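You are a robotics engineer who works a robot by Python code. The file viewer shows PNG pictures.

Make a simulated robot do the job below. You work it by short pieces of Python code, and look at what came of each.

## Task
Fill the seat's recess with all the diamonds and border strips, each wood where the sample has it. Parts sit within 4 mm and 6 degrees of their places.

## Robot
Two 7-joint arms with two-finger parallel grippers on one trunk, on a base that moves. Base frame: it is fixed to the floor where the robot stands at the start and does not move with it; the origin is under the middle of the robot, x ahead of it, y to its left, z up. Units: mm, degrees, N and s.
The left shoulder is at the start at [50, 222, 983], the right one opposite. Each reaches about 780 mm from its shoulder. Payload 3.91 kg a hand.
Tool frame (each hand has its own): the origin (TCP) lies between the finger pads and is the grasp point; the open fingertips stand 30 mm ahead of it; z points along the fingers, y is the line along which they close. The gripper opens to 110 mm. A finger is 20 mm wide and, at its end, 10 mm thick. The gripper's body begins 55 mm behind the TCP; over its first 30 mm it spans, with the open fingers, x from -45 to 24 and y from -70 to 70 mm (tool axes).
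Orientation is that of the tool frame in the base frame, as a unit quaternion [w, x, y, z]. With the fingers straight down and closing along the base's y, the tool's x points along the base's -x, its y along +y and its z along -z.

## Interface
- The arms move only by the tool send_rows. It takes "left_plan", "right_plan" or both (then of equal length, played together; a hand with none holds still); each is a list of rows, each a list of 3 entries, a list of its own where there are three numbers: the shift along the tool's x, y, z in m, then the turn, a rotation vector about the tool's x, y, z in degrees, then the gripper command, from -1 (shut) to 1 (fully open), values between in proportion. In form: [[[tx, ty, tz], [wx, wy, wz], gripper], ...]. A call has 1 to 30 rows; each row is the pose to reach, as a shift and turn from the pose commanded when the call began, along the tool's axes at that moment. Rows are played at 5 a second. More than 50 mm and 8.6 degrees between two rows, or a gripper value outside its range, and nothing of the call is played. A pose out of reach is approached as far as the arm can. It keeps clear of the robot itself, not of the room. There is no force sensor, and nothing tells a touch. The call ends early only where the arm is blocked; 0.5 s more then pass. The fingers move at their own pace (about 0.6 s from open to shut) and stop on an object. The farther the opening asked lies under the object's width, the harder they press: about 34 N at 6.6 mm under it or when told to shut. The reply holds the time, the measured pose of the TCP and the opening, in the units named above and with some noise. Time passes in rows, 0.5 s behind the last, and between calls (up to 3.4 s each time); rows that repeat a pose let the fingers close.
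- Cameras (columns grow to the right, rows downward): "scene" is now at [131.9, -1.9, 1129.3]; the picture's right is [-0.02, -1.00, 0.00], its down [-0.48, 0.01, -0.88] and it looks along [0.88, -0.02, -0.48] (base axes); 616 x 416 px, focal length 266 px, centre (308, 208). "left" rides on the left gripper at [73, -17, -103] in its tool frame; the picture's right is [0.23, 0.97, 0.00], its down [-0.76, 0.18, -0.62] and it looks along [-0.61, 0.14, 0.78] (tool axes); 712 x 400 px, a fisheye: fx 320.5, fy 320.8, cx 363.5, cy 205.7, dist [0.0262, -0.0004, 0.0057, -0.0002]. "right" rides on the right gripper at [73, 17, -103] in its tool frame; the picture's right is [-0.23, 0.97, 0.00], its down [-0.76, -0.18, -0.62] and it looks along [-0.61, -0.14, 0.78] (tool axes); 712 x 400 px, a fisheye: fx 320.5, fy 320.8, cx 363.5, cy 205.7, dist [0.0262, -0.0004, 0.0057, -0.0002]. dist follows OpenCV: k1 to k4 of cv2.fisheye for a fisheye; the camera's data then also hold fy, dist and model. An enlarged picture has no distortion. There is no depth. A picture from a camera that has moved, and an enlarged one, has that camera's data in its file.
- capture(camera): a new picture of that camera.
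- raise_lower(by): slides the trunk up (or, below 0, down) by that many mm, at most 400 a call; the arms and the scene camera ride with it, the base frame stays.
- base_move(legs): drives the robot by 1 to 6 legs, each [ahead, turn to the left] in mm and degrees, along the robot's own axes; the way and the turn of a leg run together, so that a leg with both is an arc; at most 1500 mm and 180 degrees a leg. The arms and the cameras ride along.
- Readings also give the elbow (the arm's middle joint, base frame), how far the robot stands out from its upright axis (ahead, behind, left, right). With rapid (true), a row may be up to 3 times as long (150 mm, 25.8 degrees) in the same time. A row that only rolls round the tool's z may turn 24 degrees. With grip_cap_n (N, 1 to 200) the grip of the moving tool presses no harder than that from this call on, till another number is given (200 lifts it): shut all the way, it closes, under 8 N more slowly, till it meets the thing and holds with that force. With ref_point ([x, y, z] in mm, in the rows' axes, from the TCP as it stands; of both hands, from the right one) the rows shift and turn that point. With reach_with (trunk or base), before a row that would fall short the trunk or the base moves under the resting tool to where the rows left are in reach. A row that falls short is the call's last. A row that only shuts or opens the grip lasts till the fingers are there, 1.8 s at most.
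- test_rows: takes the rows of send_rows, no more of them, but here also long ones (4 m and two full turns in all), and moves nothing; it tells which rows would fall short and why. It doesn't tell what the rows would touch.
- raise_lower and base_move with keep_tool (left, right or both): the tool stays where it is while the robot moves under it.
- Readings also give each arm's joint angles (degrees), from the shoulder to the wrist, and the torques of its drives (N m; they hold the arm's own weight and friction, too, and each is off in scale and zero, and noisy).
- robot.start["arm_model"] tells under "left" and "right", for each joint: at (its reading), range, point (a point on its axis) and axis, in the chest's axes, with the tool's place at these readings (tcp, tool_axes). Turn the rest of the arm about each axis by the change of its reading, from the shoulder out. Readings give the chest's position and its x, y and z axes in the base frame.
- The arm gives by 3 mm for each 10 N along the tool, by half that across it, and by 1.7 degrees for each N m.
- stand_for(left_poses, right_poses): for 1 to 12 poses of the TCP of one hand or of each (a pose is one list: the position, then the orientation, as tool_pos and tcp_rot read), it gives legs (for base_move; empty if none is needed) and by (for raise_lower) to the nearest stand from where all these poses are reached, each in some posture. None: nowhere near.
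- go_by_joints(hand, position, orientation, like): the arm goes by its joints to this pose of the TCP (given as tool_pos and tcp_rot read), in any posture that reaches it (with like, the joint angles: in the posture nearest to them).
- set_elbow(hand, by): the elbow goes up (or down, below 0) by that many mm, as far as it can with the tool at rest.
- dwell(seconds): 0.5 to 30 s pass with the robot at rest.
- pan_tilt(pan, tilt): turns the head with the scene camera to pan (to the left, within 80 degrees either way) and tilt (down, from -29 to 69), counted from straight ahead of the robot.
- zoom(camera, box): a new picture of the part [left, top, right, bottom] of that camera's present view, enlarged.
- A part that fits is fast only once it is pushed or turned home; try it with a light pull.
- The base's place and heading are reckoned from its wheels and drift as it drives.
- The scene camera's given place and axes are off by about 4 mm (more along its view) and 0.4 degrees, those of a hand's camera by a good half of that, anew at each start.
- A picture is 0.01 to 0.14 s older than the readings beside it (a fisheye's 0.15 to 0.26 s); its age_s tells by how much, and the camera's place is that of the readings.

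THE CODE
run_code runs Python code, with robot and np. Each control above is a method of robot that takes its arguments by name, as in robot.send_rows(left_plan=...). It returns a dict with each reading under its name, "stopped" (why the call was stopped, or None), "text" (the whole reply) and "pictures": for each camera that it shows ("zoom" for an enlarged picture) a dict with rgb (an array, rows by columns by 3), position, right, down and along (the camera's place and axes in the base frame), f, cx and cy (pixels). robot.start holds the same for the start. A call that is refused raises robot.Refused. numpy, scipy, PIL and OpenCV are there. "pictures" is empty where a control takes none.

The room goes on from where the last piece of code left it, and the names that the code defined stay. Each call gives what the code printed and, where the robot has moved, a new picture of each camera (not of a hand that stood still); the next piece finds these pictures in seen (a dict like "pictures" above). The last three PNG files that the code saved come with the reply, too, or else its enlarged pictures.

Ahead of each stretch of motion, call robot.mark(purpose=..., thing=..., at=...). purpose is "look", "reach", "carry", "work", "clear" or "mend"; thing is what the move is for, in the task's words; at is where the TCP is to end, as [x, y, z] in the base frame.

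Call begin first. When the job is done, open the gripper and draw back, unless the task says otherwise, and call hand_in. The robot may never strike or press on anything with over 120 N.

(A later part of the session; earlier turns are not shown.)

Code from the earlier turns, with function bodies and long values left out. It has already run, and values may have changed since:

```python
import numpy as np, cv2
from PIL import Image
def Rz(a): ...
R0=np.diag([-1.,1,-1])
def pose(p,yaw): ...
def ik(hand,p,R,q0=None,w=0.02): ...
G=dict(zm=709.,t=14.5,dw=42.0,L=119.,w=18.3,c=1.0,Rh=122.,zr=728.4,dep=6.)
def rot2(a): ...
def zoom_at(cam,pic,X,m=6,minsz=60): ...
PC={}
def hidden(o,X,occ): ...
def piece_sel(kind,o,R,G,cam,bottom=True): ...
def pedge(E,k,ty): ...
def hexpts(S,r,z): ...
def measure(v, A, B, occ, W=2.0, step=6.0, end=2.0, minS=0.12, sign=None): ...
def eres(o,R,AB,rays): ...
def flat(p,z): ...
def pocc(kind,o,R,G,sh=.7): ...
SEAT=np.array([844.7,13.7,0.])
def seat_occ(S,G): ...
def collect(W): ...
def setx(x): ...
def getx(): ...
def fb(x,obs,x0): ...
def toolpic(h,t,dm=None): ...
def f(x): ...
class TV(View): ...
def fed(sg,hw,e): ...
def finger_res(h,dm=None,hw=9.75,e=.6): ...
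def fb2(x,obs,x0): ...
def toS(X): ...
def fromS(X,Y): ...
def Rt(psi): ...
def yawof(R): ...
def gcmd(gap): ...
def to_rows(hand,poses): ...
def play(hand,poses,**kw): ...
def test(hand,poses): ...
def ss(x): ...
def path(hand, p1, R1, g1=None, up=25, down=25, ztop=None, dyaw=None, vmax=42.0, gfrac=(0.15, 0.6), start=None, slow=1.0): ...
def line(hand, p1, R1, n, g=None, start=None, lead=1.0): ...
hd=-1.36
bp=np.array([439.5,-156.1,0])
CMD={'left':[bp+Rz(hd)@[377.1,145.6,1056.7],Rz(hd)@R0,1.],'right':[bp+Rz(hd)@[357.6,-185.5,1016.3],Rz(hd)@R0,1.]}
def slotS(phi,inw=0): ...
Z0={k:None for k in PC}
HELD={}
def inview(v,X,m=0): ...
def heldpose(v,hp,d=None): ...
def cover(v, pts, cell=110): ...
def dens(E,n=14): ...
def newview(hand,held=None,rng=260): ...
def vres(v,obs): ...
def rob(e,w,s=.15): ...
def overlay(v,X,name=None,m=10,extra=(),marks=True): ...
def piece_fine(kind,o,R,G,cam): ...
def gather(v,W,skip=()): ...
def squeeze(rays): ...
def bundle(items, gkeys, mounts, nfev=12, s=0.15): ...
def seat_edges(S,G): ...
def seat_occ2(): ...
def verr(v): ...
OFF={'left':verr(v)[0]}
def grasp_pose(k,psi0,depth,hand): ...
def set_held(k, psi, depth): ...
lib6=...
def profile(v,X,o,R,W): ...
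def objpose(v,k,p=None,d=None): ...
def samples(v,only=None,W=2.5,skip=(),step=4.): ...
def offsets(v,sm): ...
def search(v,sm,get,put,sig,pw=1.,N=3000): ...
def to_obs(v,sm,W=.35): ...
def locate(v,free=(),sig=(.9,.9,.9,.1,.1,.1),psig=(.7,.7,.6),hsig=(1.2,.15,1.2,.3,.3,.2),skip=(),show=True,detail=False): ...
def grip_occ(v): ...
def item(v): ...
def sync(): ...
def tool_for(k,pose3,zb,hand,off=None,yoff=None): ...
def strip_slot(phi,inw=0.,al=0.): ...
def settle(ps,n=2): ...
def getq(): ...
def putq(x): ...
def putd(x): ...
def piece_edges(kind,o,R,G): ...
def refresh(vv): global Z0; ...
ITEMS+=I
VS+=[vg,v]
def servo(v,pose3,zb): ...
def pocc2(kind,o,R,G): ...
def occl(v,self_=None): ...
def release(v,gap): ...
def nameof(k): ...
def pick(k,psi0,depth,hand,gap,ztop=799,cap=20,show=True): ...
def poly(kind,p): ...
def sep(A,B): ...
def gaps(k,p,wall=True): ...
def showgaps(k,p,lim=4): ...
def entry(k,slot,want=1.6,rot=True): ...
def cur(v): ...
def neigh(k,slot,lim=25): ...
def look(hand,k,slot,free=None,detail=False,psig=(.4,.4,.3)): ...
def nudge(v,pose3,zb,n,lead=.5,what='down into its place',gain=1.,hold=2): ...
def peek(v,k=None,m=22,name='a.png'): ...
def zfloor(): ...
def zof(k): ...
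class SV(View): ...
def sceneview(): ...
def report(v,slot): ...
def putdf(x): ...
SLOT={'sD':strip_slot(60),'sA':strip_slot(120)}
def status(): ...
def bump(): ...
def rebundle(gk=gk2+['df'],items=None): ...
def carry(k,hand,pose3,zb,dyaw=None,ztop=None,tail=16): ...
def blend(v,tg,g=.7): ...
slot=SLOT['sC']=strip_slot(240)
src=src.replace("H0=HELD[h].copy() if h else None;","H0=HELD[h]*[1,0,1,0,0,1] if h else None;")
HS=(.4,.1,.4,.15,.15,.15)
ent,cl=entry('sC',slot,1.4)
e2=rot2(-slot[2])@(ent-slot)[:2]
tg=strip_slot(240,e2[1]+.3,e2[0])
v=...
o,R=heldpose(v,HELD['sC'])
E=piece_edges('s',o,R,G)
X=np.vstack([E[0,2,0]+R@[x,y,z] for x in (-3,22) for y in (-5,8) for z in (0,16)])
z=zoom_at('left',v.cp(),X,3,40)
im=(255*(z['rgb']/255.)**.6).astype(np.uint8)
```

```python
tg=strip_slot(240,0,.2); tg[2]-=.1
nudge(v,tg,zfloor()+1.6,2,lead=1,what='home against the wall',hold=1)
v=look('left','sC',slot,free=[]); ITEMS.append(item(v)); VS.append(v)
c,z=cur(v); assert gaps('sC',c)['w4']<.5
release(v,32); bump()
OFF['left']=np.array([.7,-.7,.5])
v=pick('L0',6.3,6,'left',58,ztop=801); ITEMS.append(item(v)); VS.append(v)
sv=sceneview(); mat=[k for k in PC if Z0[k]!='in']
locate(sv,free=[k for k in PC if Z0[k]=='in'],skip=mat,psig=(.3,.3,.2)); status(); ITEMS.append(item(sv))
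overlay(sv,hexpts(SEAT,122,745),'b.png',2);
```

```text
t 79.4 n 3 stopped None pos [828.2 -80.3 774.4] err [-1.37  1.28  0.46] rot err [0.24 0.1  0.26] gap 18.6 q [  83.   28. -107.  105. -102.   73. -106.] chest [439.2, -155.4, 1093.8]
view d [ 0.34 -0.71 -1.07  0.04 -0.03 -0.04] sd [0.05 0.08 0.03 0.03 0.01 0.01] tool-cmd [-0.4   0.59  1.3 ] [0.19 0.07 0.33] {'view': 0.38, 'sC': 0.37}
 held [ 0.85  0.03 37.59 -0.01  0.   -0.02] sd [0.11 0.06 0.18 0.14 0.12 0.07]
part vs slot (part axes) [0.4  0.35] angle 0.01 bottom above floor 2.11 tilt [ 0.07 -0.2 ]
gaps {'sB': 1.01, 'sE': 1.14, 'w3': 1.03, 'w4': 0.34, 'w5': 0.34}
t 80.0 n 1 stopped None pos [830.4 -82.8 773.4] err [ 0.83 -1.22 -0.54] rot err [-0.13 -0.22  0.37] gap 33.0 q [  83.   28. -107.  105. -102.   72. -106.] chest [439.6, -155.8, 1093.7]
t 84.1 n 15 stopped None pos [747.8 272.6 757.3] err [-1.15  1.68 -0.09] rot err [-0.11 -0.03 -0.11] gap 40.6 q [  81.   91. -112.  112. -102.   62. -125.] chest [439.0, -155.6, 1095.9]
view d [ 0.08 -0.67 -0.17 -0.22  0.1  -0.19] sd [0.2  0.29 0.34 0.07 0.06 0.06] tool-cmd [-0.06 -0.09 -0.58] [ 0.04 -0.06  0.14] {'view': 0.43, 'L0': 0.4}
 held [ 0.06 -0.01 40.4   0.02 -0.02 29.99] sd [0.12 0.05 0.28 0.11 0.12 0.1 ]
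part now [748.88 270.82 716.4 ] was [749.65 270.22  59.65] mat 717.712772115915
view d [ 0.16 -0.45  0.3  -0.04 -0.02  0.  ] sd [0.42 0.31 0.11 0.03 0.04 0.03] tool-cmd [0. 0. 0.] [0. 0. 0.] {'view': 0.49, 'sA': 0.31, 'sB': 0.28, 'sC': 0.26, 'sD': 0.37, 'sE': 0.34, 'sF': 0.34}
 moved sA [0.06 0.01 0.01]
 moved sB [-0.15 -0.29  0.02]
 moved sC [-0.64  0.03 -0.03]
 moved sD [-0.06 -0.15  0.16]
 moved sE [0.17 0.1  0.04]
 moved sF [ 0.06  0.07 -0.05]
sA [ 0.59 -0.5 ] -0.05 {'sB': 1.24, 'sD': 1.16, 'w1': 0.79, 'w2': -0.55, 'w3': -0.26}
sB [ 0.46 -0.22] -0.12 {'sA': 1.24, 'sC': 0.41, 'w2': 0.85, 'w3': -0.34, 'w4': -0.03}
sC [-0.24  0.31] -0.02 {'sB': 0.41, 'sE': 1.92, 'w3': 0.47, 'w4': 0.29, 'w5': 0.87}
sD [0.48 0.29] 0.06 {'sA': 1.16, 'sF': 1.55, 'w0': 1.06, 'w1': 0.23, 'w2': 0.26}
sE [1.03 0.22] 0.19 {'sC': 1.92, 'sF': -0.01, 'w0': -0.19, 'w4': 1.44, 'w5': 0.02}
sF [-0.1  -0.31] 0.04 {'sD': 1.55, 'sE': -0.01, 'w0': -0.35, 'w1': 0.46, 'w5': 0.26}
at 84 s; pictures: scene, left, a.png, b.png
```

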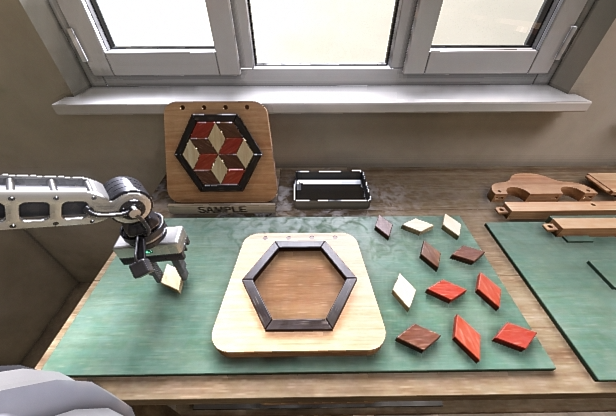

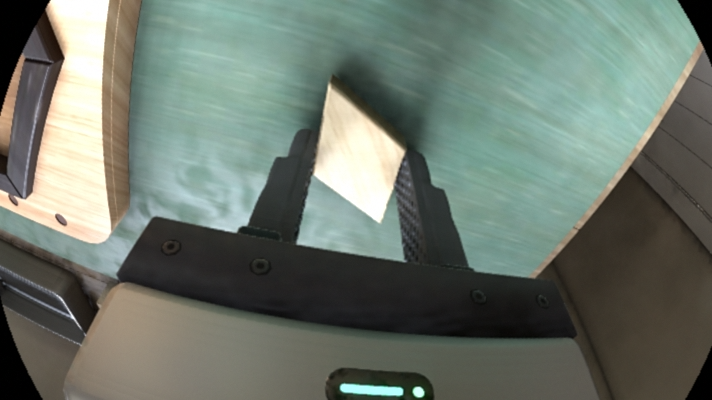

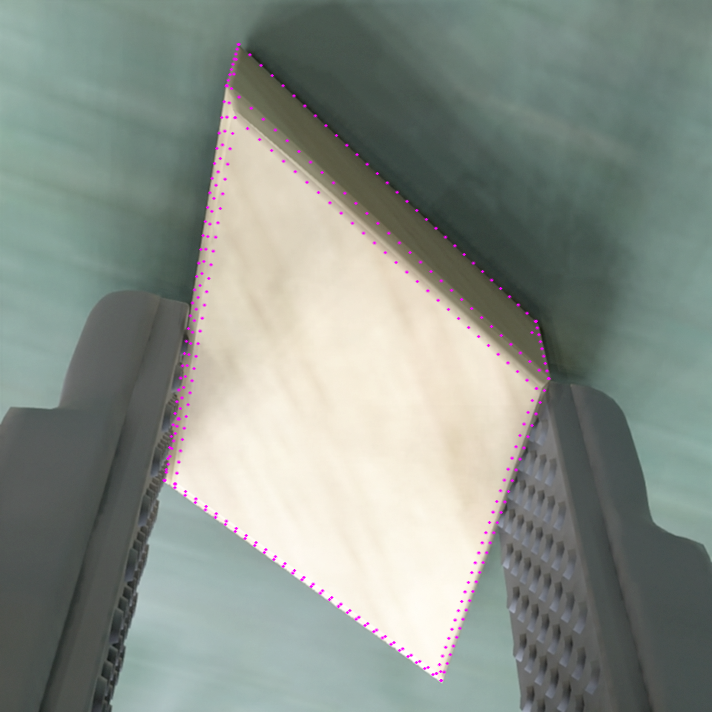

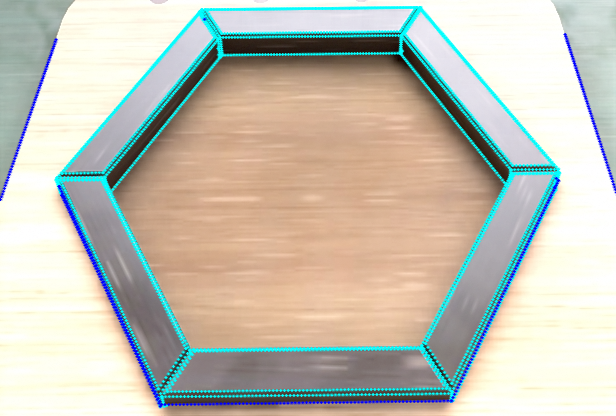

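```python
k='L0'
def getq(): return np.r_[HELD[k],G['dw'],G['c'],G['c2']]
def putq(x): HELD[k]=np.array(x[:6]); G['dw'],G['c'],G['c2']=x[6:9]
Gs=dict(G)
for z0 in (38.3,39.1,39.9):
    putq([0,0,z0,0,0,30,41.1,1.2,1.2])
    for i in range(2): q=search(v,samples(v,[k]),getq,putq,[.5,.15,.02,.05,.05,.1,.3,.2,.2])
    print(round(q,3),getq(),cur(v)[1])
putq([0,0,39.1,0,0,30,41.1,1.2,1.2])
for i in range(2): q=search(v,samples(v,[k]),getq,putq,[.5,.15,.02,.05,.05,.1,.3,.2,.2])
E=piece_edges('d',*objpose(v,k),G)
ims=[overlay(v,np.array([E[i,3,0],E[i,3,1]]),None,6) for i in range(4)]
Image.fromarray(np.vstack([np.hstack(ims[:2]),np.hstack(ims[2:])])).save('a.png')
```

```text
0.444 [ 1.39 -0.19 38.3   0.02 -0.01 29.99 40.54  0.87  1.51] 718.5066048411766
0.447 [ 0.98 -0.09 39.1   0.01 -0.   30.   40.77  0.87  1.43] 717.7079345566967
0.448 [ 0.57 -0.04 39.91  0.   -0.01 30.02 40.98  0.82  1.25] 716.8990070282673
at 84 s; pictures: a.png
```

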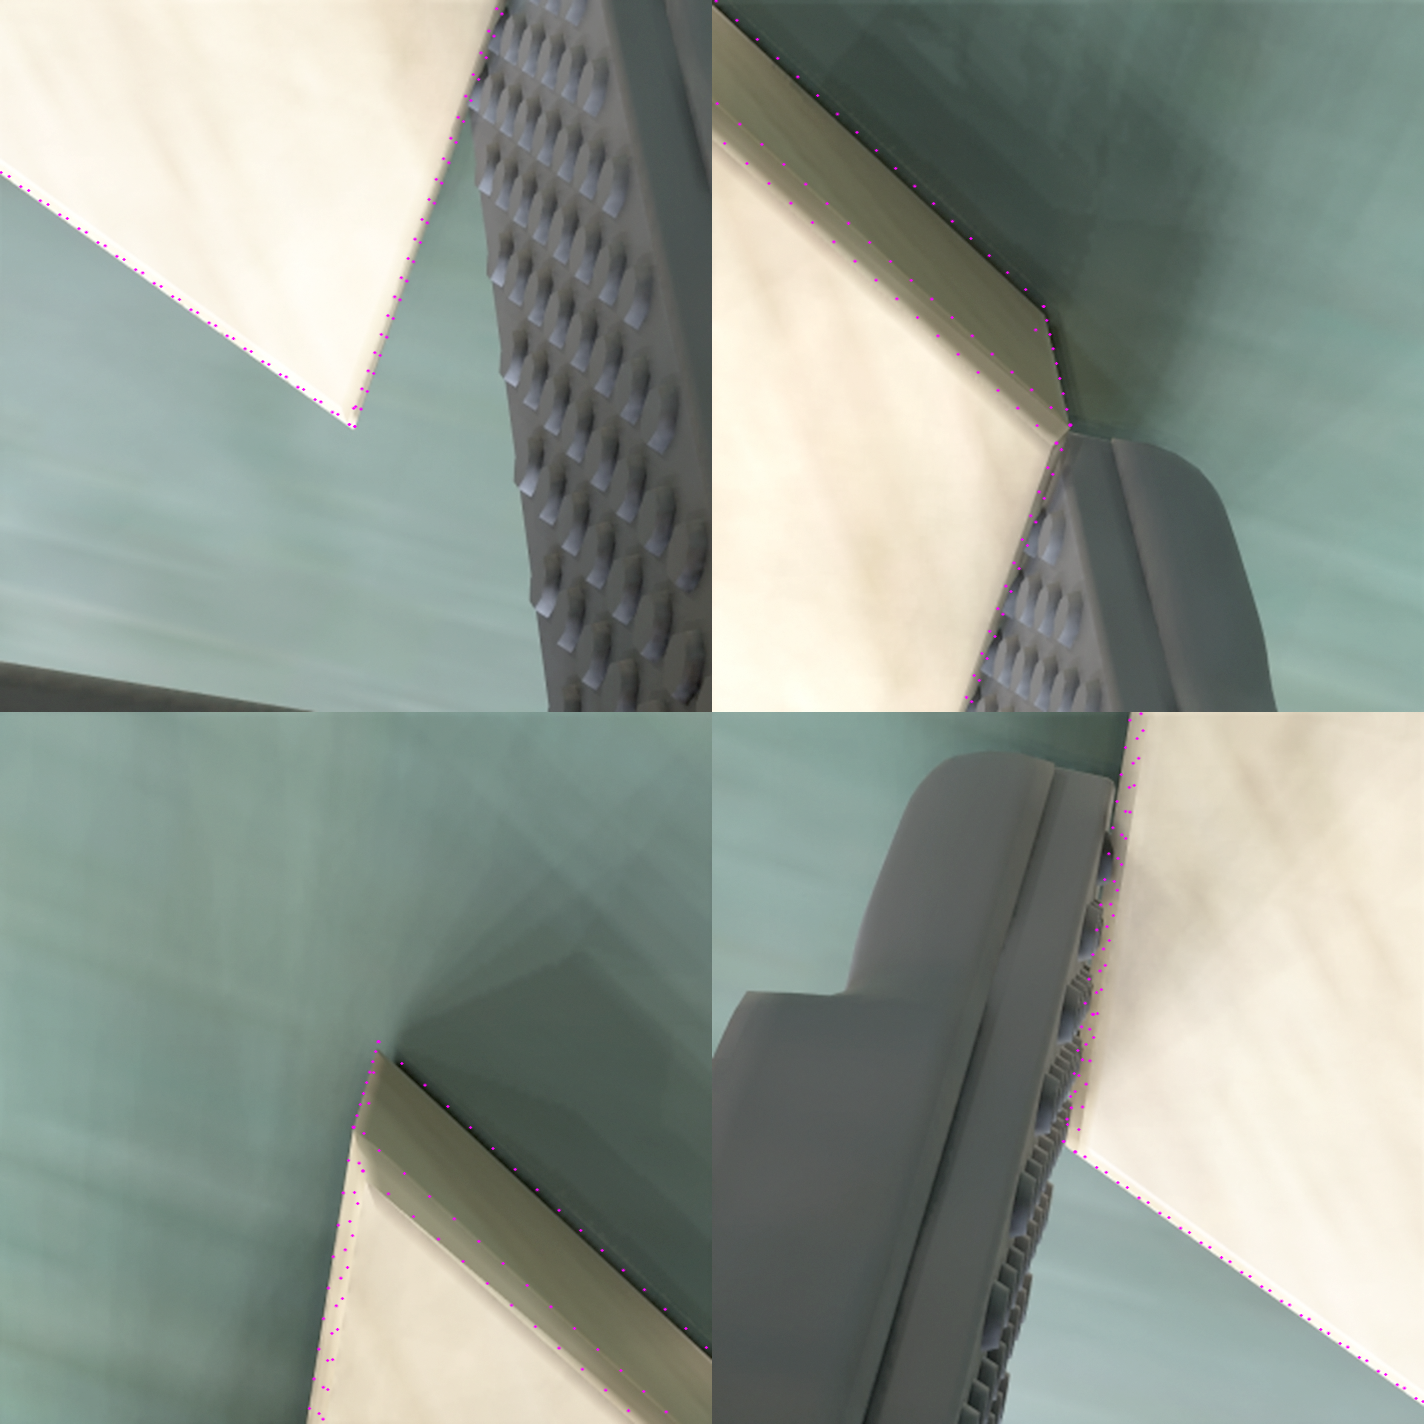

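```python
G.update(Gs); G['dw']=41.12; G['c']=1.1; G['c2']=1.35
HELD['L0']=np.array([0.2,0,40.3,0,0,30.]); locate(v,hsig=HS); ITEMS[-2]=item(v)
def ain(): return G['Rh']*np.cos(np.pi/6)-G['w']
def outer_slot(phi,gap=0.): return np.r_[fromS(*(rot2(phi)@[(ain()-G['dw']/2-gap)/np.cos(np.pi/6),0])),SEAT[2]+phi+90]
def inner_slot(phi,rho=42.2): return np.r_[fromS(*(rot2(phi)@[rho,0])),SEAT[2]+phi]
def near180(s,k,psi):
    s=s.copy(); th=SEAT[2]+psi+HELD[k][5]; s[2]+=180*round((th-s[2])/180); return s
slot=SLOT['L0']=near180(outer_slot(90),'L0',-30); ent,cl=entry('L0',slot,2.0,rot=False); print(toS(slot[:2]),toS(ent[:2]),slot[2]-SEAT[2],cl,showgaps('L0',slot))
carry('L0','left',ent,zfloor()+G['t']+3)
v=look('left','L0',ent,free=[],detail=True); ITEMS.append(item(v)); VS.append(v); peek(v,m=30)
```

```text
view d [ 0.29 -0.01 -0.28 -0.04  0.07 -0.13] sd [0.18 0.27 0.33 0.06 0.06 0.06] tool-cmd [-0.07  0.11 -0.31] [-0.07  0.08  0.08] {'view': 0.46, 'L0': 0.42}
 held [-0.14 -0.01 40.58 -0.01  0.11 29.94] sd [0.1  0.05 0.18 0.14 0.14 0.08]
[ 0.   73.09] [-0.79 70.85] 3.552713678800501e-15 1.9999999999999363 {'sA': 0.46, 'sD': -0.33}
t 87.7 n 16 stopped None pos [808.9  77.6 794.6] err [ 0.29  0.3  -0.19] rot err [-0.12 -0.11  0.25] gap 40.5 q [  86.   60. -109.  118. -103.   71. -124.] chest [439.8, -155.2, 1099.4]
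view d [ 0.56 -0.27 -0.53  0.03  0.04 -0.02] sd [0.12 0.09 0.08 0.03 0.03 0.01] tool-cmd [ 1.35  0.52 -0.11] [-0.2  -0.2   0.29] {'view': 0.4, 'L0': 0.38}
sA.0.0:10|-0.10  sA.0.1:20|-0.17  sA.2.1:23|0.25  sA.2.0:19|-0.16  sA.3.1:4|0.01  sA.0.3:1|-0.04  sB.0.1:8|-0.17  sB.0.0:17|-0.15  sB.1.1:4|-0.11  sB.2.0:22|0.05  sB.2.2:22|0.34  sB.2.1:14|0.19  sB.2.3:1|0.12  sC.0.0:24|0.02  sC.2.0:19|0.07  sC.2.2:23|-0.17  sC.2.1:9|0.00  sC.3.0:4|0.00  sC.2.3:2|-0.02  sD.0.1:9|0.11  sD.0.0:9|-0.09  sD.1.0:4|0.03  sD.1.1:4|0.07  sD.2.0:6|0.09  sD.2.2:5|-0.22  sD.2.1:7|0.08  sD.3.3:2|0.06  sE.2.2:6|-0.01  sF.2.2:6|0.06  L0.0.1:10|0.04  L0.0.0:10|0.01  L0.1.0:9|0.20  L0.1.2:11|-0.06  L0.1.1:11|-0.28  L0.2.1:10|-0.03  L0.2.0:10|0.11  L0.3.1:11|-0.03  L0.1.3:2|-0.15  L0.2.3:2|0.01  seat.13.0:6|-0.01  seat.14.0:17|-0.17  seat.15.0:8|0.00
 held [ 0.04  0.03 40.27  0.01 -0.02 30.01] sd [0.11 0.04 0.18 0.14 0.14 0.08]
part vs slot (part axes) [1.02 0.8 ] angle 0.36 bottom above floor 18.87 tilt [-0.23  0.21]
gaps {'sA': 1.75, 'sD': 0.62}
at 88 s; pictures: scene, left, a.png
```

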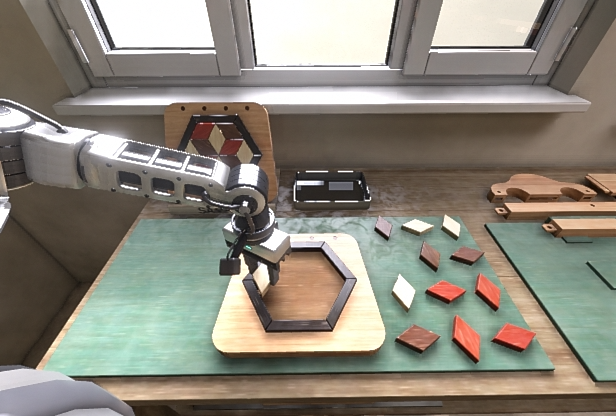

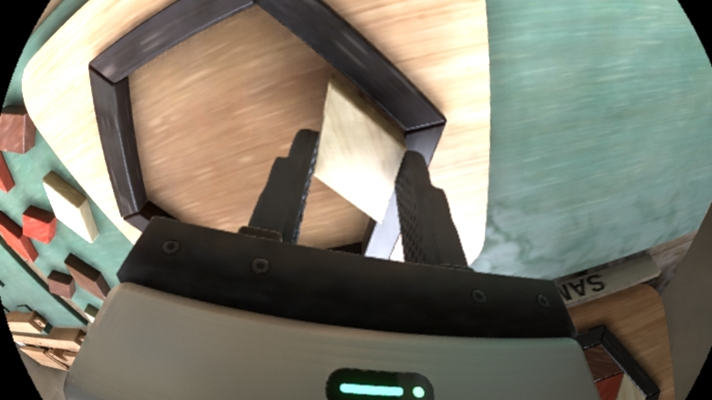

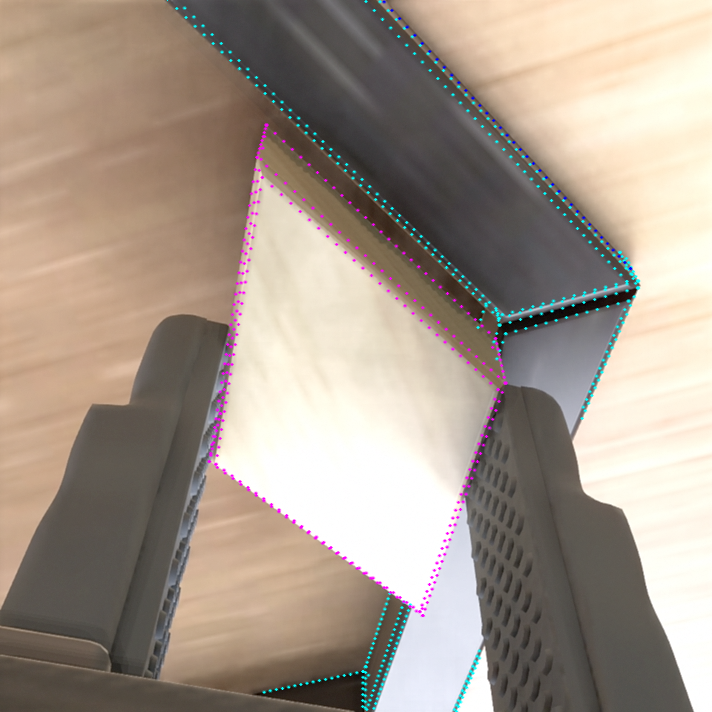

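```python
def zlow(k,m=1.0): return zfloor()+G['t']+m-(HELD[k][2]-30)
nudge(v,blend(v,ent,.8),zlow('L0',1.2),4)
v=look('left','L0',ent,free=[]); ITEMS.append(item(v)); VS.append(v)
c,z=cur(v)
if z-zlow('L0')<1.5:
    nudge(v,near180(outer_slot(90,-.15),'L0',-30),zlow('L0',1.),2,lead=1,what='into its corner')
    v=look('left','L0',slot,free=[])
peek(v,m=30)
```

```text
t 89.0 n 6 stopped None pos [808.6  76.2 782.6] err [ 0.35 -0.05 -0.42] rot err [-0.13 -0.22  0.07] gap 40.5 q [  84.   59. -109.  118. -105.   70. -124.] chest [439.8, -155.2, 1099.4]
view d [ 0.2  -0.84 -0.1   0.12  0.07 -0.21] sd [0.12 0.13 0.1  0.05 0.03 0.02] tool-cmd [-0.12 -0.72  0.03] [-0.21 -0.18  0.27] {'view': 0.42, 'L0': 0.41}
 held [ 0.31  0.02 40.03 -0.   -0.06 29.97] sd [0.11 0.05 0.19 0.14 0.14 0.08]
part vs slot (part axes) [-1.82 -0.44] angle 0.02 bottom above floor 7.49 tilt [-0.24  0.22]
gaps {'sA': 1.47, 'sD': 3.29}
t 89.9 n 4 stopped None pos [811.2  78.7 782.3] err [ 1.57 -1.06 -0.38] rot err [-0.25 -0.33  0.08] gap 40.5 q [  84.   60. -109.  117. -104.   70. -125.] chest [439.8, -155.3, 1099.4]
view d [-0.17 -0.78 -1.35  0.03 -0.02 -0.08] sd [0.12 0.12 0.1  0.05 0.03 0.02] tool-cmd [ 0.61 -1.12  0.28] [-0.27 -0.17  0.26] {'view': 0.41, 'L0': 0.4}
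 held [ 0.35 -0.01 39.98 -0.01 -0.04 29.9 ] sd [0.12 0.04 0.2  0.14 0.14 0.08]
part vs slot (part axes) [ 0.49 -0.71] angle -0.08 bottom above floor 7.44 tilt [-0.21  0.27]
gaps {'sA': 1.31, 'sD': 0.02}
at 90 s; pictures: scene, left, a.png
```

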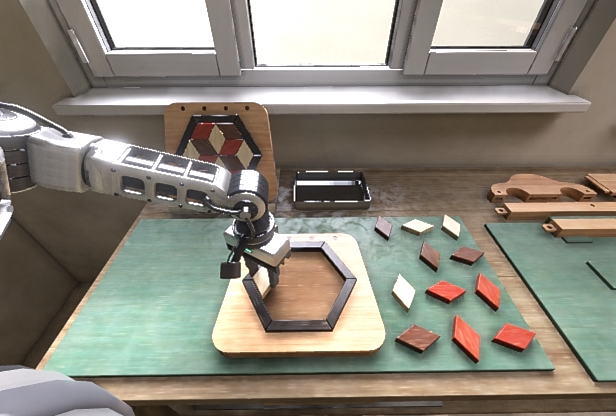

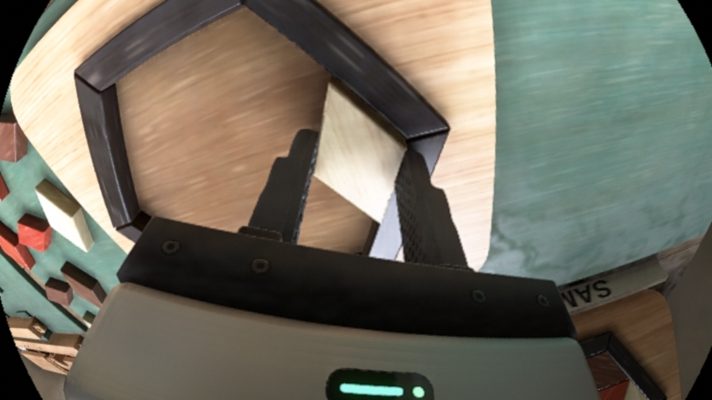

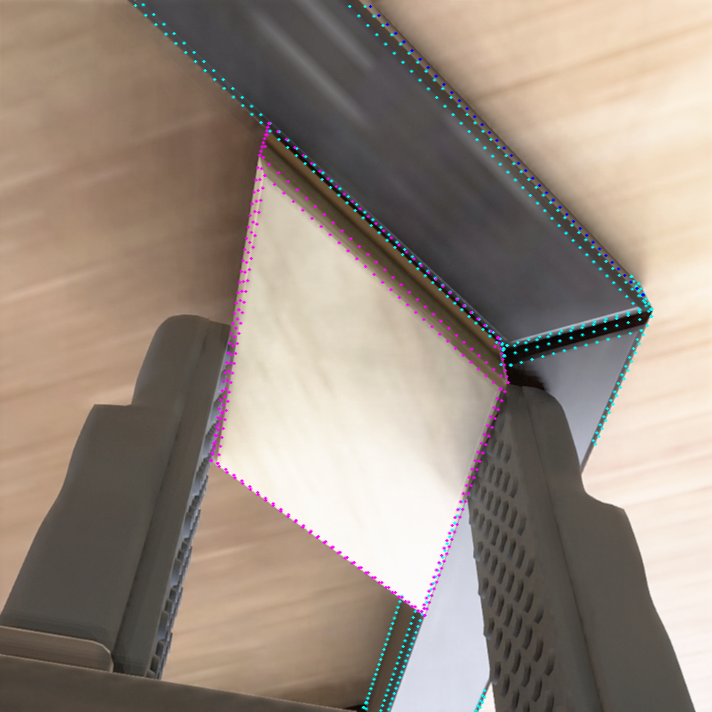

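```python
c,z=cur(v); tg=c.copy(); tg[:2]+=rot2(SEAT[2]+150)@[1.0,0]
nudge(v,tg,zlow('L0',1.),2,lead=1,what='home into its corner',hold=1)
v=look('left','L0',slot,free=[]); ITEMS.append(item(v)); VS.append(v)
release(v,50); bump()
v=newview('left'); locate(v,free=['L0','sA','sD'],psig=(.4,.4,.4),detail=True); status(); ITEMS.append(item(v)); VS.append(v); peek(v,'L0',30)
```

```text
t 90.6 n 3 stopped None pos [809.2  79.  782.1] err [ 0.44 -0.69 -0.34] rot err [-0.24 -0.22  0.08] gap 40.5 q [  84.   60. -109.  117. -104.   70. -124.] chest [439.8, -155.3, 1099.4]
view d [ 0.48 -1.27  0.26  0.02  0.03 -0.16] sd [0.12 0.13 0.1  0.05 0.03 0.02] tool-cmd [ 0.19 -0.86 -0.37] [-0.28 -0.15  0.26] {'view': 0.41, 'L0': 0.39}
 held [ 0.37  0.02 39.87  0.   -0.01 29.91] sd [0.12 0.05 0.19 0.14 0.14 0.08]
part vs slot (part axes) [-0.64 -0.01] angle -0.07 bottom above floor 6.66 tilt [-0.16  0.29]
gaps {'sA': 0.14, 'sD': -0.02}
t 91.2 n 1 stopped None pos [808.7  79.5 782.4] err [-0.06 -0.19 -0.04] rot err [0.   0.   0.08] gap 50.0 q [  84.   60. -109.  117. -104.   70. -124.] chest [439.8, -155.2, 1099.4]
view d [ 0.78 -1.7   0.36  0.1   0.12 -0.02] sd [0.13 0.15 0.09 0.05 0.03 0.03] tool-cmd [-0.1   0.28 -0.54] [0.09 0.06 0.26] {'view': 0.44, 'L0': 0.36, 'sA': 0.32, 'sD': 0.4}
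sA.0.0:18|0.05  sA.0.1:20|0.01  sA.2.1:23|0.05  sA.2.0:19|-0.05  sA.3.1:4|-0.01  sA.0.3:1|-0.01  sB.0.1:17|-0.27  sB.0.0:18|-0.08  sB.1.0:4|-0.03  sB.2.0:22|-0.09  sB.2.2:22|0.12  sB.2.1:21|0.22  sB.2.3:1|-0.37  sC.0.0:20|0.02  sC.2.0:15|0.16  sC.2.2:22|-0.14  sC.2.1:5|-0.05  sC.3.0:4|-0.04  sD.0.1:8|0.02  sD.0.0:8|-0.15  sD.1.0:4|-0.04  sD.1.1:4|0.13  sD.2.0:16|0.02  sD.2.2:8|-0.24  sD.2.1:19|0.08  L0.0.1:11|-0.04  L0.0.0:10|0.14  L0.1.0:5|-0.05  L0.1.1:11|-0.00  L0.2.1:11|-0.01  L0.2.0:10|0.17  L0.3.1:11|0.02  seat.13.0:6|-0.05  seat.14.0:16|-0.02  seat.15.0:7|0.01
 moved L0 [ 0.6  -2.35 -0.21]
 moved sA [ 0.02 -0.02  0.26]
 moved sD [-0.66  0.21  0.07]
sA [ 0.59 -0.47] 0.21 {'sB': 1.05, 'sD': 0.72, 'L0': 1.86, 'w1': 0.72, 'w2': -0.69, 'w3': -0.16}
sB [ 0.46 -0.22] -0.12 {'sA': 1.05, 'sC': 0.41, 'w2': 0.85, 'w3': -0.34, 'w4': -0.03}
sC [-0.24  0.31] -0.02 {'sB': 0.41, 'sE': 1.92, 'w3': 0.47, 'w4': 0.29, 'w5': 0.87}
sD [1.16 0.16] 0.12 {'sA': 0.72, 'sF': 2.22, 'L0': 2.28, 'w0': 1.55, 'w1': 0.03, 'w2': -0.37}
sE [1.03 0.22] 0.19 {'sC': 1.92, 'sF': -0.01, 'w0': -0.19, 'w4': 1.44, 'w5': 0.02}
sF [-0.1  -0.31] 0.04 {'sD': 2.22, 'sE': -0.01, 'w0': -0.35, 'w1': 0.46, 'w5': 0.26}
L0 [-1.03 -2.4 ] -0.27 {'sA': 1.86, 'sD': 2.28}
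at 91 s; pictures: scene, left, a.png
```

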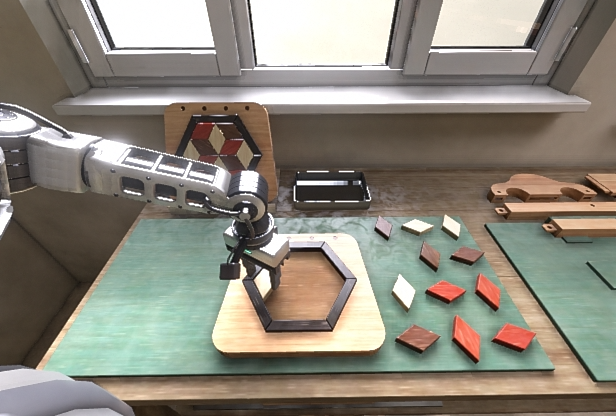

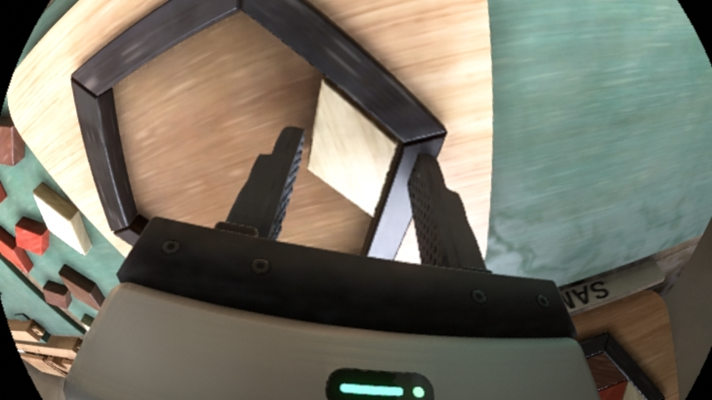

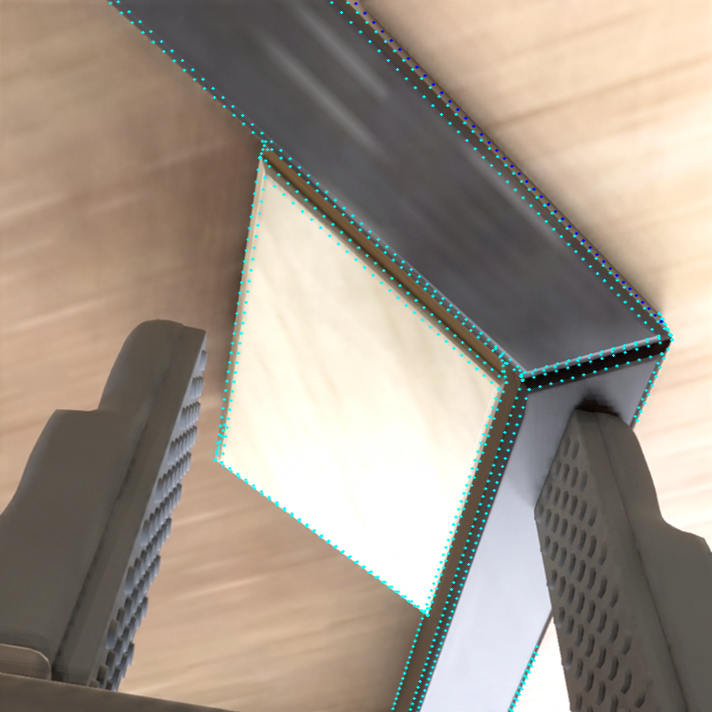

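```python
def dvec(a): return rot2(SEAT[2]+a)[:,0]
e,rv=verr(v); Rc=CMD['left'][1]; gp=72.; ztop=zfloor()+G['t']
def at(xy,tip): return np.r_[xy,tip+30]-e
base=PC['L0'][:2]+dvec(150)*-6+dvec(60)*(gp/2-G['dw']/2)
g=gcmd(gp); p1=base-dvec(60)*2.5; d=np.linalg.solve(np.array([dvec(60),dvec(120)]),[2.28+.2,1.86+.1])
ps=[(at((p1+CMD['left'][0][:2]+e[:2])/2,ztop+3),Rc,g),(at(p1,ztop+3),Rc,g),(at(p1,ztop-1),Rc,g),(at(p1,ztop-5),Rc,g),(at(base,ztop-5),Rc,g),(at(base+d*.6,ztop-5),Rc,g),(at(base+d,ztop-5),Rc,g)]
robot.mark(purpose='mend',thing='light diamond, pushed home into its corner',at=ps[-1][0].tolist())
play('left',settle(ps,2))
PC['L0'][:2]+=d*.85; bump()
v=newview('left'); locate(v,free=['L0','sA','sD'],psig=(.6,.6,.6)); status(); peek(v,'L0',30)
```

```text
t 93.1 n 9 stopped None pos [817.   92.3 776.4] err [ 0.45 -0.98 -0.85] rot err [0.   0.   0.08] gap 72.5 q [  84.   61. -109.  115. -104.   69. -128.] chest [439.8, -155.3, 1099.4]
view d [-0.02  0.37 -0.68  0.1  -0.02 -0.03] sd [0.14 0.18 0.12 0.06 0.04 0.04] tool-cmd [ 0.59 -0.24 -0.56] [0.01 0.05 0.18] {'view': 0.39, 'L0': 0.47, 'sA': 0.36, 'sD': 0.46}
 moved L0 [-0.39  0.02  0.42]
 moved sA [-0.32 -0.43  0.12]
 moved sD [-0.03 -0.17 -0.09]
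sA [ 1.13 -0.48] 0.33 {'sB': 0.51, 'sD': 1.15, 'L0': 0.14, 'w1': 1.13, 'w2': -0.81, 'w3': -0.58}
sB [ 0.46 -0.22] -0.12 {'sA': 0.51, 'sC': 0.41, 'w2': 0.85, 'w3': -0.34, 'w4': -0.03}
sC [-0.24  0.31] -0.02 {'sB': 0.41, 'sE': 1.92, 'w3': 0.47, 'w4': 0.29, 'w5': 0.87}
sD [1.17 0.33] 0.03 {'sA': 1.15, 'sF': 2.12, 'L0': 0.08, 'w0': 1.68, 'w1': 0.3, 'w2': -0.32}
sE [1.03 0.22] 0.19 {'sC': 1.92, 'sF': -0.01, 'w0': -0.19, 'w4': 1.44, 'w5': 0.02}
sF [-0.1  -0.31] 0.04 {'sD': 2.12, 'sE': -0.01, 'w0': -0.35, 'w1': 0.46, 'w5': 0.26}
L0 [-0.93 -0.04] 0.15 {'sA': 0.14, 'sD': 0.08}
at 93 s; pictures: scene, left, a.png
```

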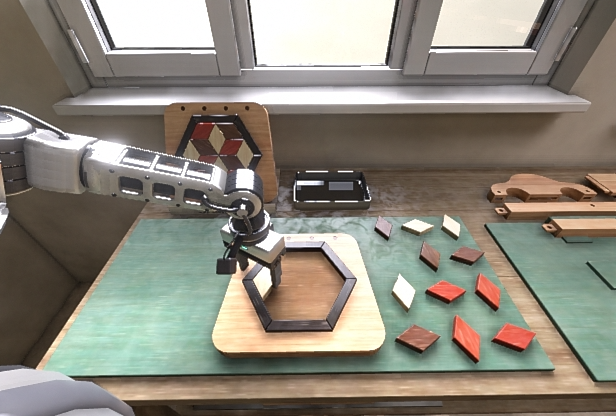

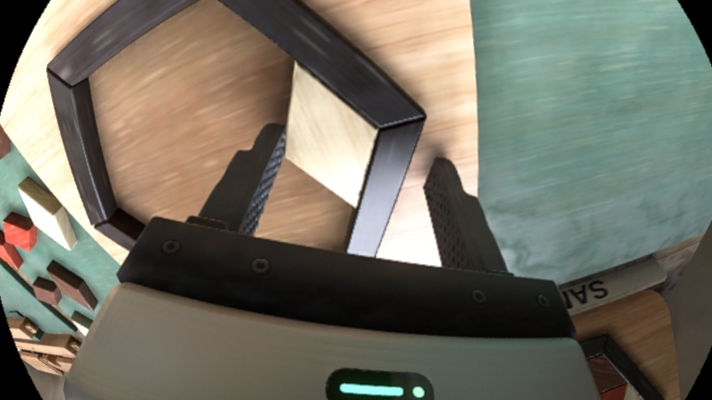

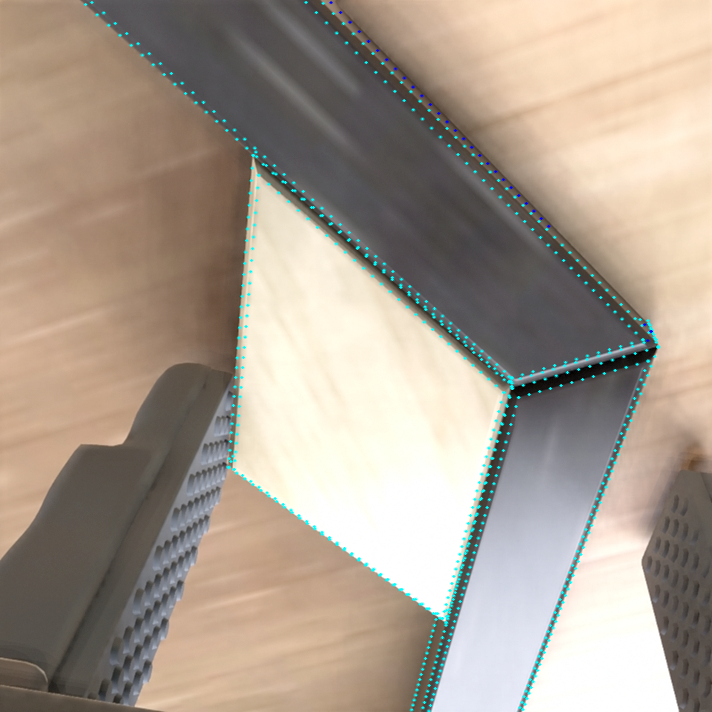

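```python
ITEMS.append(item(v)); VS.append(v)
p0,Rc,g=CMD['left']; p1=p0+np.r_[-dvec(60)*1.5,4]
park=bp+Rz(hd)@[360,310,960]
robot.mark(purpose='clear',thing='left hand, away from the seat',at=park.tolist())
ps=[(p1,Rc,g)]+path('left',park,Rz(hd+10)@R0,1.,up=40,down=0,start=(p1,Rc,g),gfrac=(.35,.9)); print(test('left',ps)); play('left',ps)
RP=[pose(np.r_[PC[k][:2],758],SEAT[2]-30) for k in ('L3','L2','B0','B3','R3','R2')]+[pose(np.r_[fromS(x,y),782],SEAT[2]-30) for x,y in ((63,36),(-63,36),(0,-73))]
r=robot.stand_for(right_poses=RP); print(r['text'])
r=robot.stand_for(right_poses=[pose(np.r_[PC['L3'][:2],758],SEAT[2]-30)]); print(r['text'])
```

```text
every row is in reach
t 95.4 n 9 stopped None pos [806.4 145.1 959.4] err [-0.36 -0.17 -0.6 ] rot err [-0.34 -0.03  0.08] gap 109.7 q [ 105.   74.  -96.  120.  -82.   95. -124.] chest [439.8, -156.8, 1097.7]
legs: [[0.0, 60.0]]
by: -300.0
legs: [[0.0, -63.4], [167.7, 0.0], [0.0, 123.4]]
by: -100.0
at 95 s; pictures: scene, left
```

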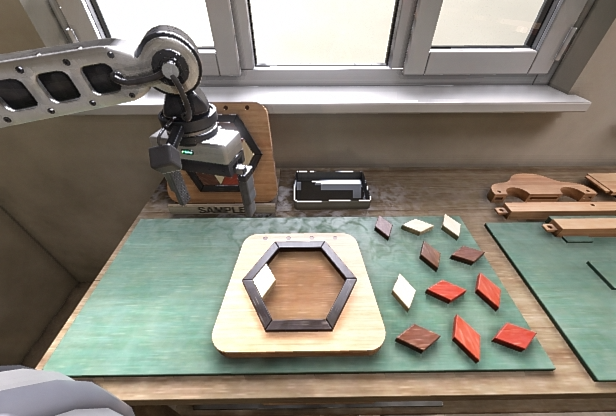

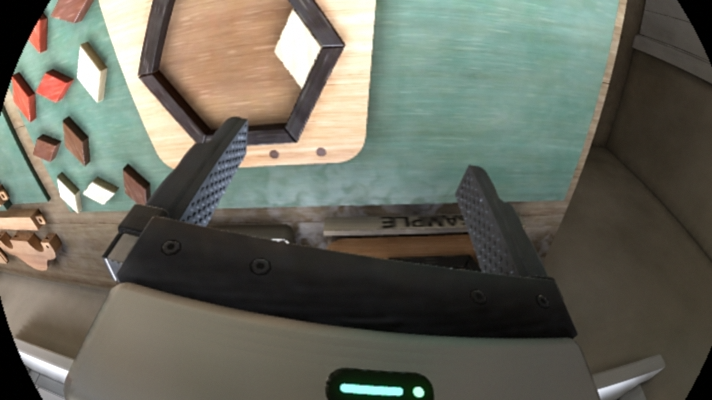

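```python
PLAN=[('R0','o',30,-122.6),('B3','o',150,-118.2),('B0','o',-30,-144.2),('R3','o',-150,-114.6),('L1','o',-90,-32),
      ('B1','i',60,-147),('R2','i',120,-27.7),('L3','i',0,-28.8),('L2','i',180,-62.7),('R1','i',-60,-32.4),('B2','i',-120,-55.2)]
for h2 in (40,46,52):
    print('heading',h2)
    for k,kind,phi,psi in PLAN:
        th=PC[k][2]-SEAT[2]; s=outer_slot(phi) if kind=='o' else inner_slot(phi); d=(s[2]-SEAT[2]-th+90)%180-90; out=[]
        for p,ps_ in ((np.r_[PC[k][:2],759],psi),(np.r_[PC[k][:2],812],psi),(np.r_[s[:2],800],psi+d)):
            q,e=ik('right',Rz(-h2)@(p-bp-[0,0,1093]),Rz(-h2)@Rt(ps_),q0=np.array([80,60,-105,100,-95,70,-80.])); out.append(f'j4 {q[3]:.0f} j7 {q[6]:.0f} e {e:.0f}')
        print(' ',k,round(psi),round(psi+d),round((psi-th+90)%180-90),out)
```

```text
heading 40
  R0 -123 -90 -30 ['j4 114 j7 -13 e 0', 'j4 118 j7 -13 e 0', 'j4 84 j7 -15 e 0']
  B3 -118 -150 -30 ['j4 136 j7 11 e 0', 'j4 141 j7 10 e 0', 'j4 112 j7 71 e 0']
  B0 -144 -90 30 ['j4 66 j7 -3 e 0', 'j4 71 j7 -1 e 0', 'j4 94 j7 -19 e 0']
  R3 -115 -90 -30 ['j4 121 j7 -30 e 0', 'j4 126 j7 -37 e 0', 'j4 122 j7 6 e 0']
  L1 -32 -30 -30 ['j4 118 j7 -87 e 0', 'j4 122 j7 -88 e 0', 'j4 112 j7 -70 e 0']
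  B1 -147 -90 30 ['j4 92 j7 1 e 0', 'j4 96 j7 2 e 0', 'j4 95 j7 -6 e 0']
  R2 -28 -90 -30 ['j4 131 j7 -93 e 0', 'j4 136 j7 -99 e 0', 'j4 104 j7 2 e 0']
  L3 -29 -30 -30 ['j4 50 j7 -147 e 0', 'j4 56 j7 -144 e 0', 'j4 95 j7 -72 e 0']
  L2 -63 -150 30 ['j4 62 j7 -97 e 0', 'j4 67 j7 -95 e 0', 'j4 113 j7 65 e 0']
  R1 -32 -90 -30 ['j4 104 j7 -121 e 0', 'j4 109 j7 -123 e 0', 'j4 104 j7 -10 e 0']
  B2 -55 -90 30 ['j4 83 j7 -106 e 0', 'j4 87 j7 -106 e 0', 'j4 113 j7 -2 e 0']
heading 46
  R0 -123 -90 -30 ['j4 117 j7 -10 e 0', 'j4 121 j7 -14 e 0', 'j4 92 j7 -11 e 0']
  B3 -118 -150 -30 ['j4 139 j7 16 e 0', 'j4 144 j7 10 e 3', 'j4 117 j7 75 e 0']
  B0 -144 -90 30 ['j4 73 j7 -1 e 0', 'j4 78 j7 1 e 0', 'j4 100 j7 -16 e 0']
  R3 -115 -90 -30 ['j4 122 j7 -31 e 0', 'j4 127 j7 -41 e 0', 'j4 127 j7 8 e 0']
  L1 -32 -30 -30 ['j4 122 j7 -86 e 0', 'j4 126 j7 -87 e 0', 'j4 118 j7 -68 e 0']
  B1 -147 -90 30 ['j4 96 j7 2 e 0', 'j4 100 j7 2 e 0', 'j4 101 j7 -3 e 0']
  R2 -28 -90 -30 ['j4 133 j7 -89 e 0', 'j4 139 j7 -100 e 0', 'j4 110 j7 6 e 0']
  L3 -29 -30 -30 ['j4 57 j7 -145 e 0', 'j4 62 j7 -143 e 0', 'j4 101 j7 -69 e 0']
  L2 -63 -150 30 ['j4 68 j7 -95 e 0', 'j4 73 j7 -94 e 0', 'j4 119 j7 68 e 0']
  R1 -32 -90 -30 ['j4 107 j7 -123 e 0', 'j4 111 j7 -125 e 0', 'j4 110 j7 -8 e 0']
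  B2 -55 -90 30 ['j4 86 j7 -107 e 0', 'j4 90 j7 -107 e 0', 'j4 119 j7 0 e 0']
heading 52
  R0 -123 -90 -30 ['j4 119 j7 -10 e 0', 'j4 123 j7 -16 e 0', 'j4 98 j7 -8 e 0']
  B3 -118 -150 -30 ['j4 142 j7 23 e 0', 'j4 144 j7 5 e 13', 'j4 123 j7 78 e 0']
  B0 -144 -90 30 ['j4 79 j7 0 e 0', 'j4 83 j7 1 e 0', 'j4 106 j7 -14 e 0']
  R3 -115 -90 -30 ['j4 122 j7 -33 e 0', 'j4 127 j7 -53 e 0', 'j4 132 j7 10 e 0']
  L1 -32 -30 -30 ['j4 125 j7 -82 e 0', 'j4 130 j7 -85 e 0', 'j4 123 j7 -67 e 0']
  B1 -147 -90 30 ['j4 99 j7 2 e 0', 'j4 103 j7 0 e 0', 'j4 107 j7 0 e 0']
  R2 -28 -90 -30 ['j4 135 j7 -86 e 0', 'j4 140 j7 -100 e 0', 'j4 115 j7 9 e 0']
  L3 -29 -30 -30 ['j4 61 j7 -145 e 0', 'j4 66 j7 -143 e 0', 'j4 107 j7 -67 e 0']
  L2 -63 -150 30 ['j4 73 j7 -95 e 0', 'j4 78 j7 -94 e 0', 'j4 124 j7 70 e 0']
  R1 -32 -90 -30 ['j4 108 j7 -127 e 0', 'j4 112 j7 -129 e 0', 'j4 116 j7 -6 e 0']
  B2 -55 -90 30 ['j4 89 j7 -111 e 0', 'j4 93 j7 -111 e 0', 'j4 124 j7 2 e 0']
at 95 s; pictures: none, as the robot has not moved
```

```python
sv=sceneview(); mat=[k for k in PC if Z0[k]!='in']; ins=[k for k in PC if Z0[k]=='in']
locate(sv,free=ins,skip=mat,psig=(.4,.4,.2)); ITEMS.append(item(sv)); status()
vl=newview('left'); vl.sig=[1.5,1.5,1.5,.2,.2,.2]; locate(vl,free=ins,sig=vl.sig,psig=(.3,.3,.2),detail=True); ITEMS.append(item(vl))
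for vv,_,_ in ITEMS[4:]:
    if vv.cam=='left': vv.sig=[.9,.9,.9,.1,.1,.1] if vv is not vl else vl.sig
rebundle(); status()
peek(vl,'L0',30)
```

```text
view d [-0.1  -0.22  0.14 -0.02 -0.01 -0.03] sd [0.41 0.32 0.11 0.03 0.04 0.03] tool-cmd [0. 0. 0.] [0. 0. 0.] {'view': 0.49, 'sA': 0.21, 'sB': 0.25, 'sC': 0.25, 'sD': 0.36, 'sE': 0.32, 'sF': 0.33, 'L0': 0.31}
 moved sA [ 0.43 -0.33 -0.24]
 moved sB [0.09 0.38 0.12]
 moved sC [ 0.14 -0.1   0.08]
 moved sD [0.5 0.4 0.1]
 moved sE [ 0.06 -0.2   0.07]
 moved sF [-0.18  0.27  0.03]
 moved L0 [ 0.85  0.09 -0.13]
sA [1.14 0.07] 0.09 {'sB': 0.08, 'sD': 1.4, 'L0': 0.15, 'w1': 1.5, 'w2': -0.02, 'w3': -0.4}
sB [0.15 0.01] 0.0 {'sA': 0.08, 'sC': 0.73, 'w2': 0.65, 'w3': 0.01, 'w4': 0.39}
sC [-0.08  0.23] 0.05 {'sB': 0.73, 'sE': 1.8, 'w3': 0.54, 'w4': 0.18, 'w5': 0.72}
sD [ 0.72 -0.12] 0.13 {'sA': 1.4, 'sF': 1.67, 'L0': 0.34, 'w0': 1.03, 'w1': -0.25, 'w2': -0.12}
sE [0.9  0.05] 0.26 {'sC': 1.8, 'sF': 0.41, 'w0': -0.14, 'w4': 1.23, 'w5': -0.22}
sF [ 0.22 -0.25] 0.06 {'sD': 1.67, 'sE': 0.41, 'w0': -0.32, 'w1': 0.22, 'w5': 0.55}
L0 [-0.12 -0.3 ] 0.02 {'sA': 0.15, 'sD': 0.34}
view d [ 0.84 -1.72  2.25  0.1  -0.23  0.12] sd [0.38 0.48 0.27 0.07 0.06 0.05] tool-cmd [-0.51 -0.56 -3.4 ] [-0.43 -0.04 -0.06] {'view': 0.56, 'sA': 0.24, 'sC': 0.34, 'sD': 0.39, 'sE': 0.32, 'sF': 0.29, 'L0': 0.42}
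sA.0.0:11|0.09  sA.0.1:12|0.03  sA.2.1:2|0.19  sA.2.0:10|0.29  sA.3.1:4|-0.00  sA.3.0:4|0.17  sC.0.1:18|-0.22  sC.1.1:3|-0.01  sC.1.0:4|0.06  sC.2.0:12|0.15  sC.2.2:19|-0.09  sC.2.1:11|-0.01  sD.0.1:28|0.06  sD.0.0:27|0.15  sD.1.0:4|0.04  sD.1.1:4|0.08  sD.2.1:23|-0.02  sD.2.0:22|0.10  sD.3.1:4|0.05  sD.1.3:2|0.01  sE.0.1:23|-0.23  sE.2.0:1|0.35  sE.2.2:23|-0.10  sE.2.1:20|0.02  sE.3.0:4|0.01  sE.3.1:4|0.00  sF.0.1:13|-0.29  sF.1.1:4|-0.01  sF.2.2:11|-0.03  sF.2.1:9|0.04  L0.0.0:2|0.18  L0.1.0:6|0.27  L0.2.1:11|0.00  L0.2.0:2|0.22  L0.3.1:11|0.01  seat.12.0:13|-0.07  seat.14.0:16|0.05  seat.15.0:22|-0.01
 moved sA [0.55 0.8  0.01]
 moved sB [0. 0. 0.]
 moved sC [0.1  0.16 0.17]
 moved sD [ 0.32 -0.09 -0.03]
 moved sE [ 0.06 -0.17 -0.01]
 moved sF [0.12 0.02 0.07]
 moved L0 [0.   0.19 0.02]
rms 0.37 {'zm': '717.79(0.38)', 't': '16.18(0.05)', 'dw': '40.98(0.05)', 'L': '118.09(0.12)', 'w': '19.40(0.03)', 'c': '1.29(0.03)', 'c2': '1.48(0.05)', 'Rh': '119.22(0.11)', 'zr': '742.73(0.36)', 'dep': '7.73(0.11)', 'xf': '135.04(0.13)', 'xn': '134.99(0.13)', 'yl': '144.99(0.13)', 'ks': '8.66(0.04)', 'df': '0.60(0.13)'} [838.64  12.03  23.55]
scene [ 1.7  -2.6   1.91  0.16 -0.12 -0.01] [0.56 0.56 0.54 0.05 0.06 0.05]
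left [ 2.38 -0.5  -4.62  0.09  0.02 -0.02] [0.09 0.22 0.25 0.03 0.03 0.03]
right [ 0.54 -0.45  1.51  0.21 -0.08  0.16] [0.26 0.32 0.28 0.09 0.09 0.08]
took 13
sA [0.39 0.16] 0.25 {'sB': 0.29, 'sD': 1.03, 'L0': 0.34, 'w1': 0.9, 'w2': -0.17, 'w3': 0.12}
sB [0.14 0.6 ] 0.09 {'sA': 0.29, 'sC': 0.46, 'w2': 0.73, 'w3': 0.3, 'w4': 0.61}
sC [0.12 0.39] 0.07 {'sB': 0.46, 'sE': 1.53, 'w3': 0.48, 'w4': 0.22, 'w5': 0.75}
sD [ 0.35 -0.07] 0.1 {'sA': 1.03, 'sF': 1.44, 'L0': 0.35, 'w0': 0.9, 'w1': -0.01, 'w2': 0.12}
sE [ 0.82 -0.11] 0.31 {'sC': 1.53, 'sF': 0.54, 'w0': 0.11, 'w4': 0.85, 'w5': -0.3}
sF [ 0.07 -0.45] 0.19 {'sD': 1.44, 'sE': 0.54, 'w0': -0.38, 'w1': 0.44, 'w5': 0.31}
L0 [ 0.02 -0.36] 0.15 {'sA': 0.34, 'sD': 0.35}
at 95 s; pictures: a.png
```

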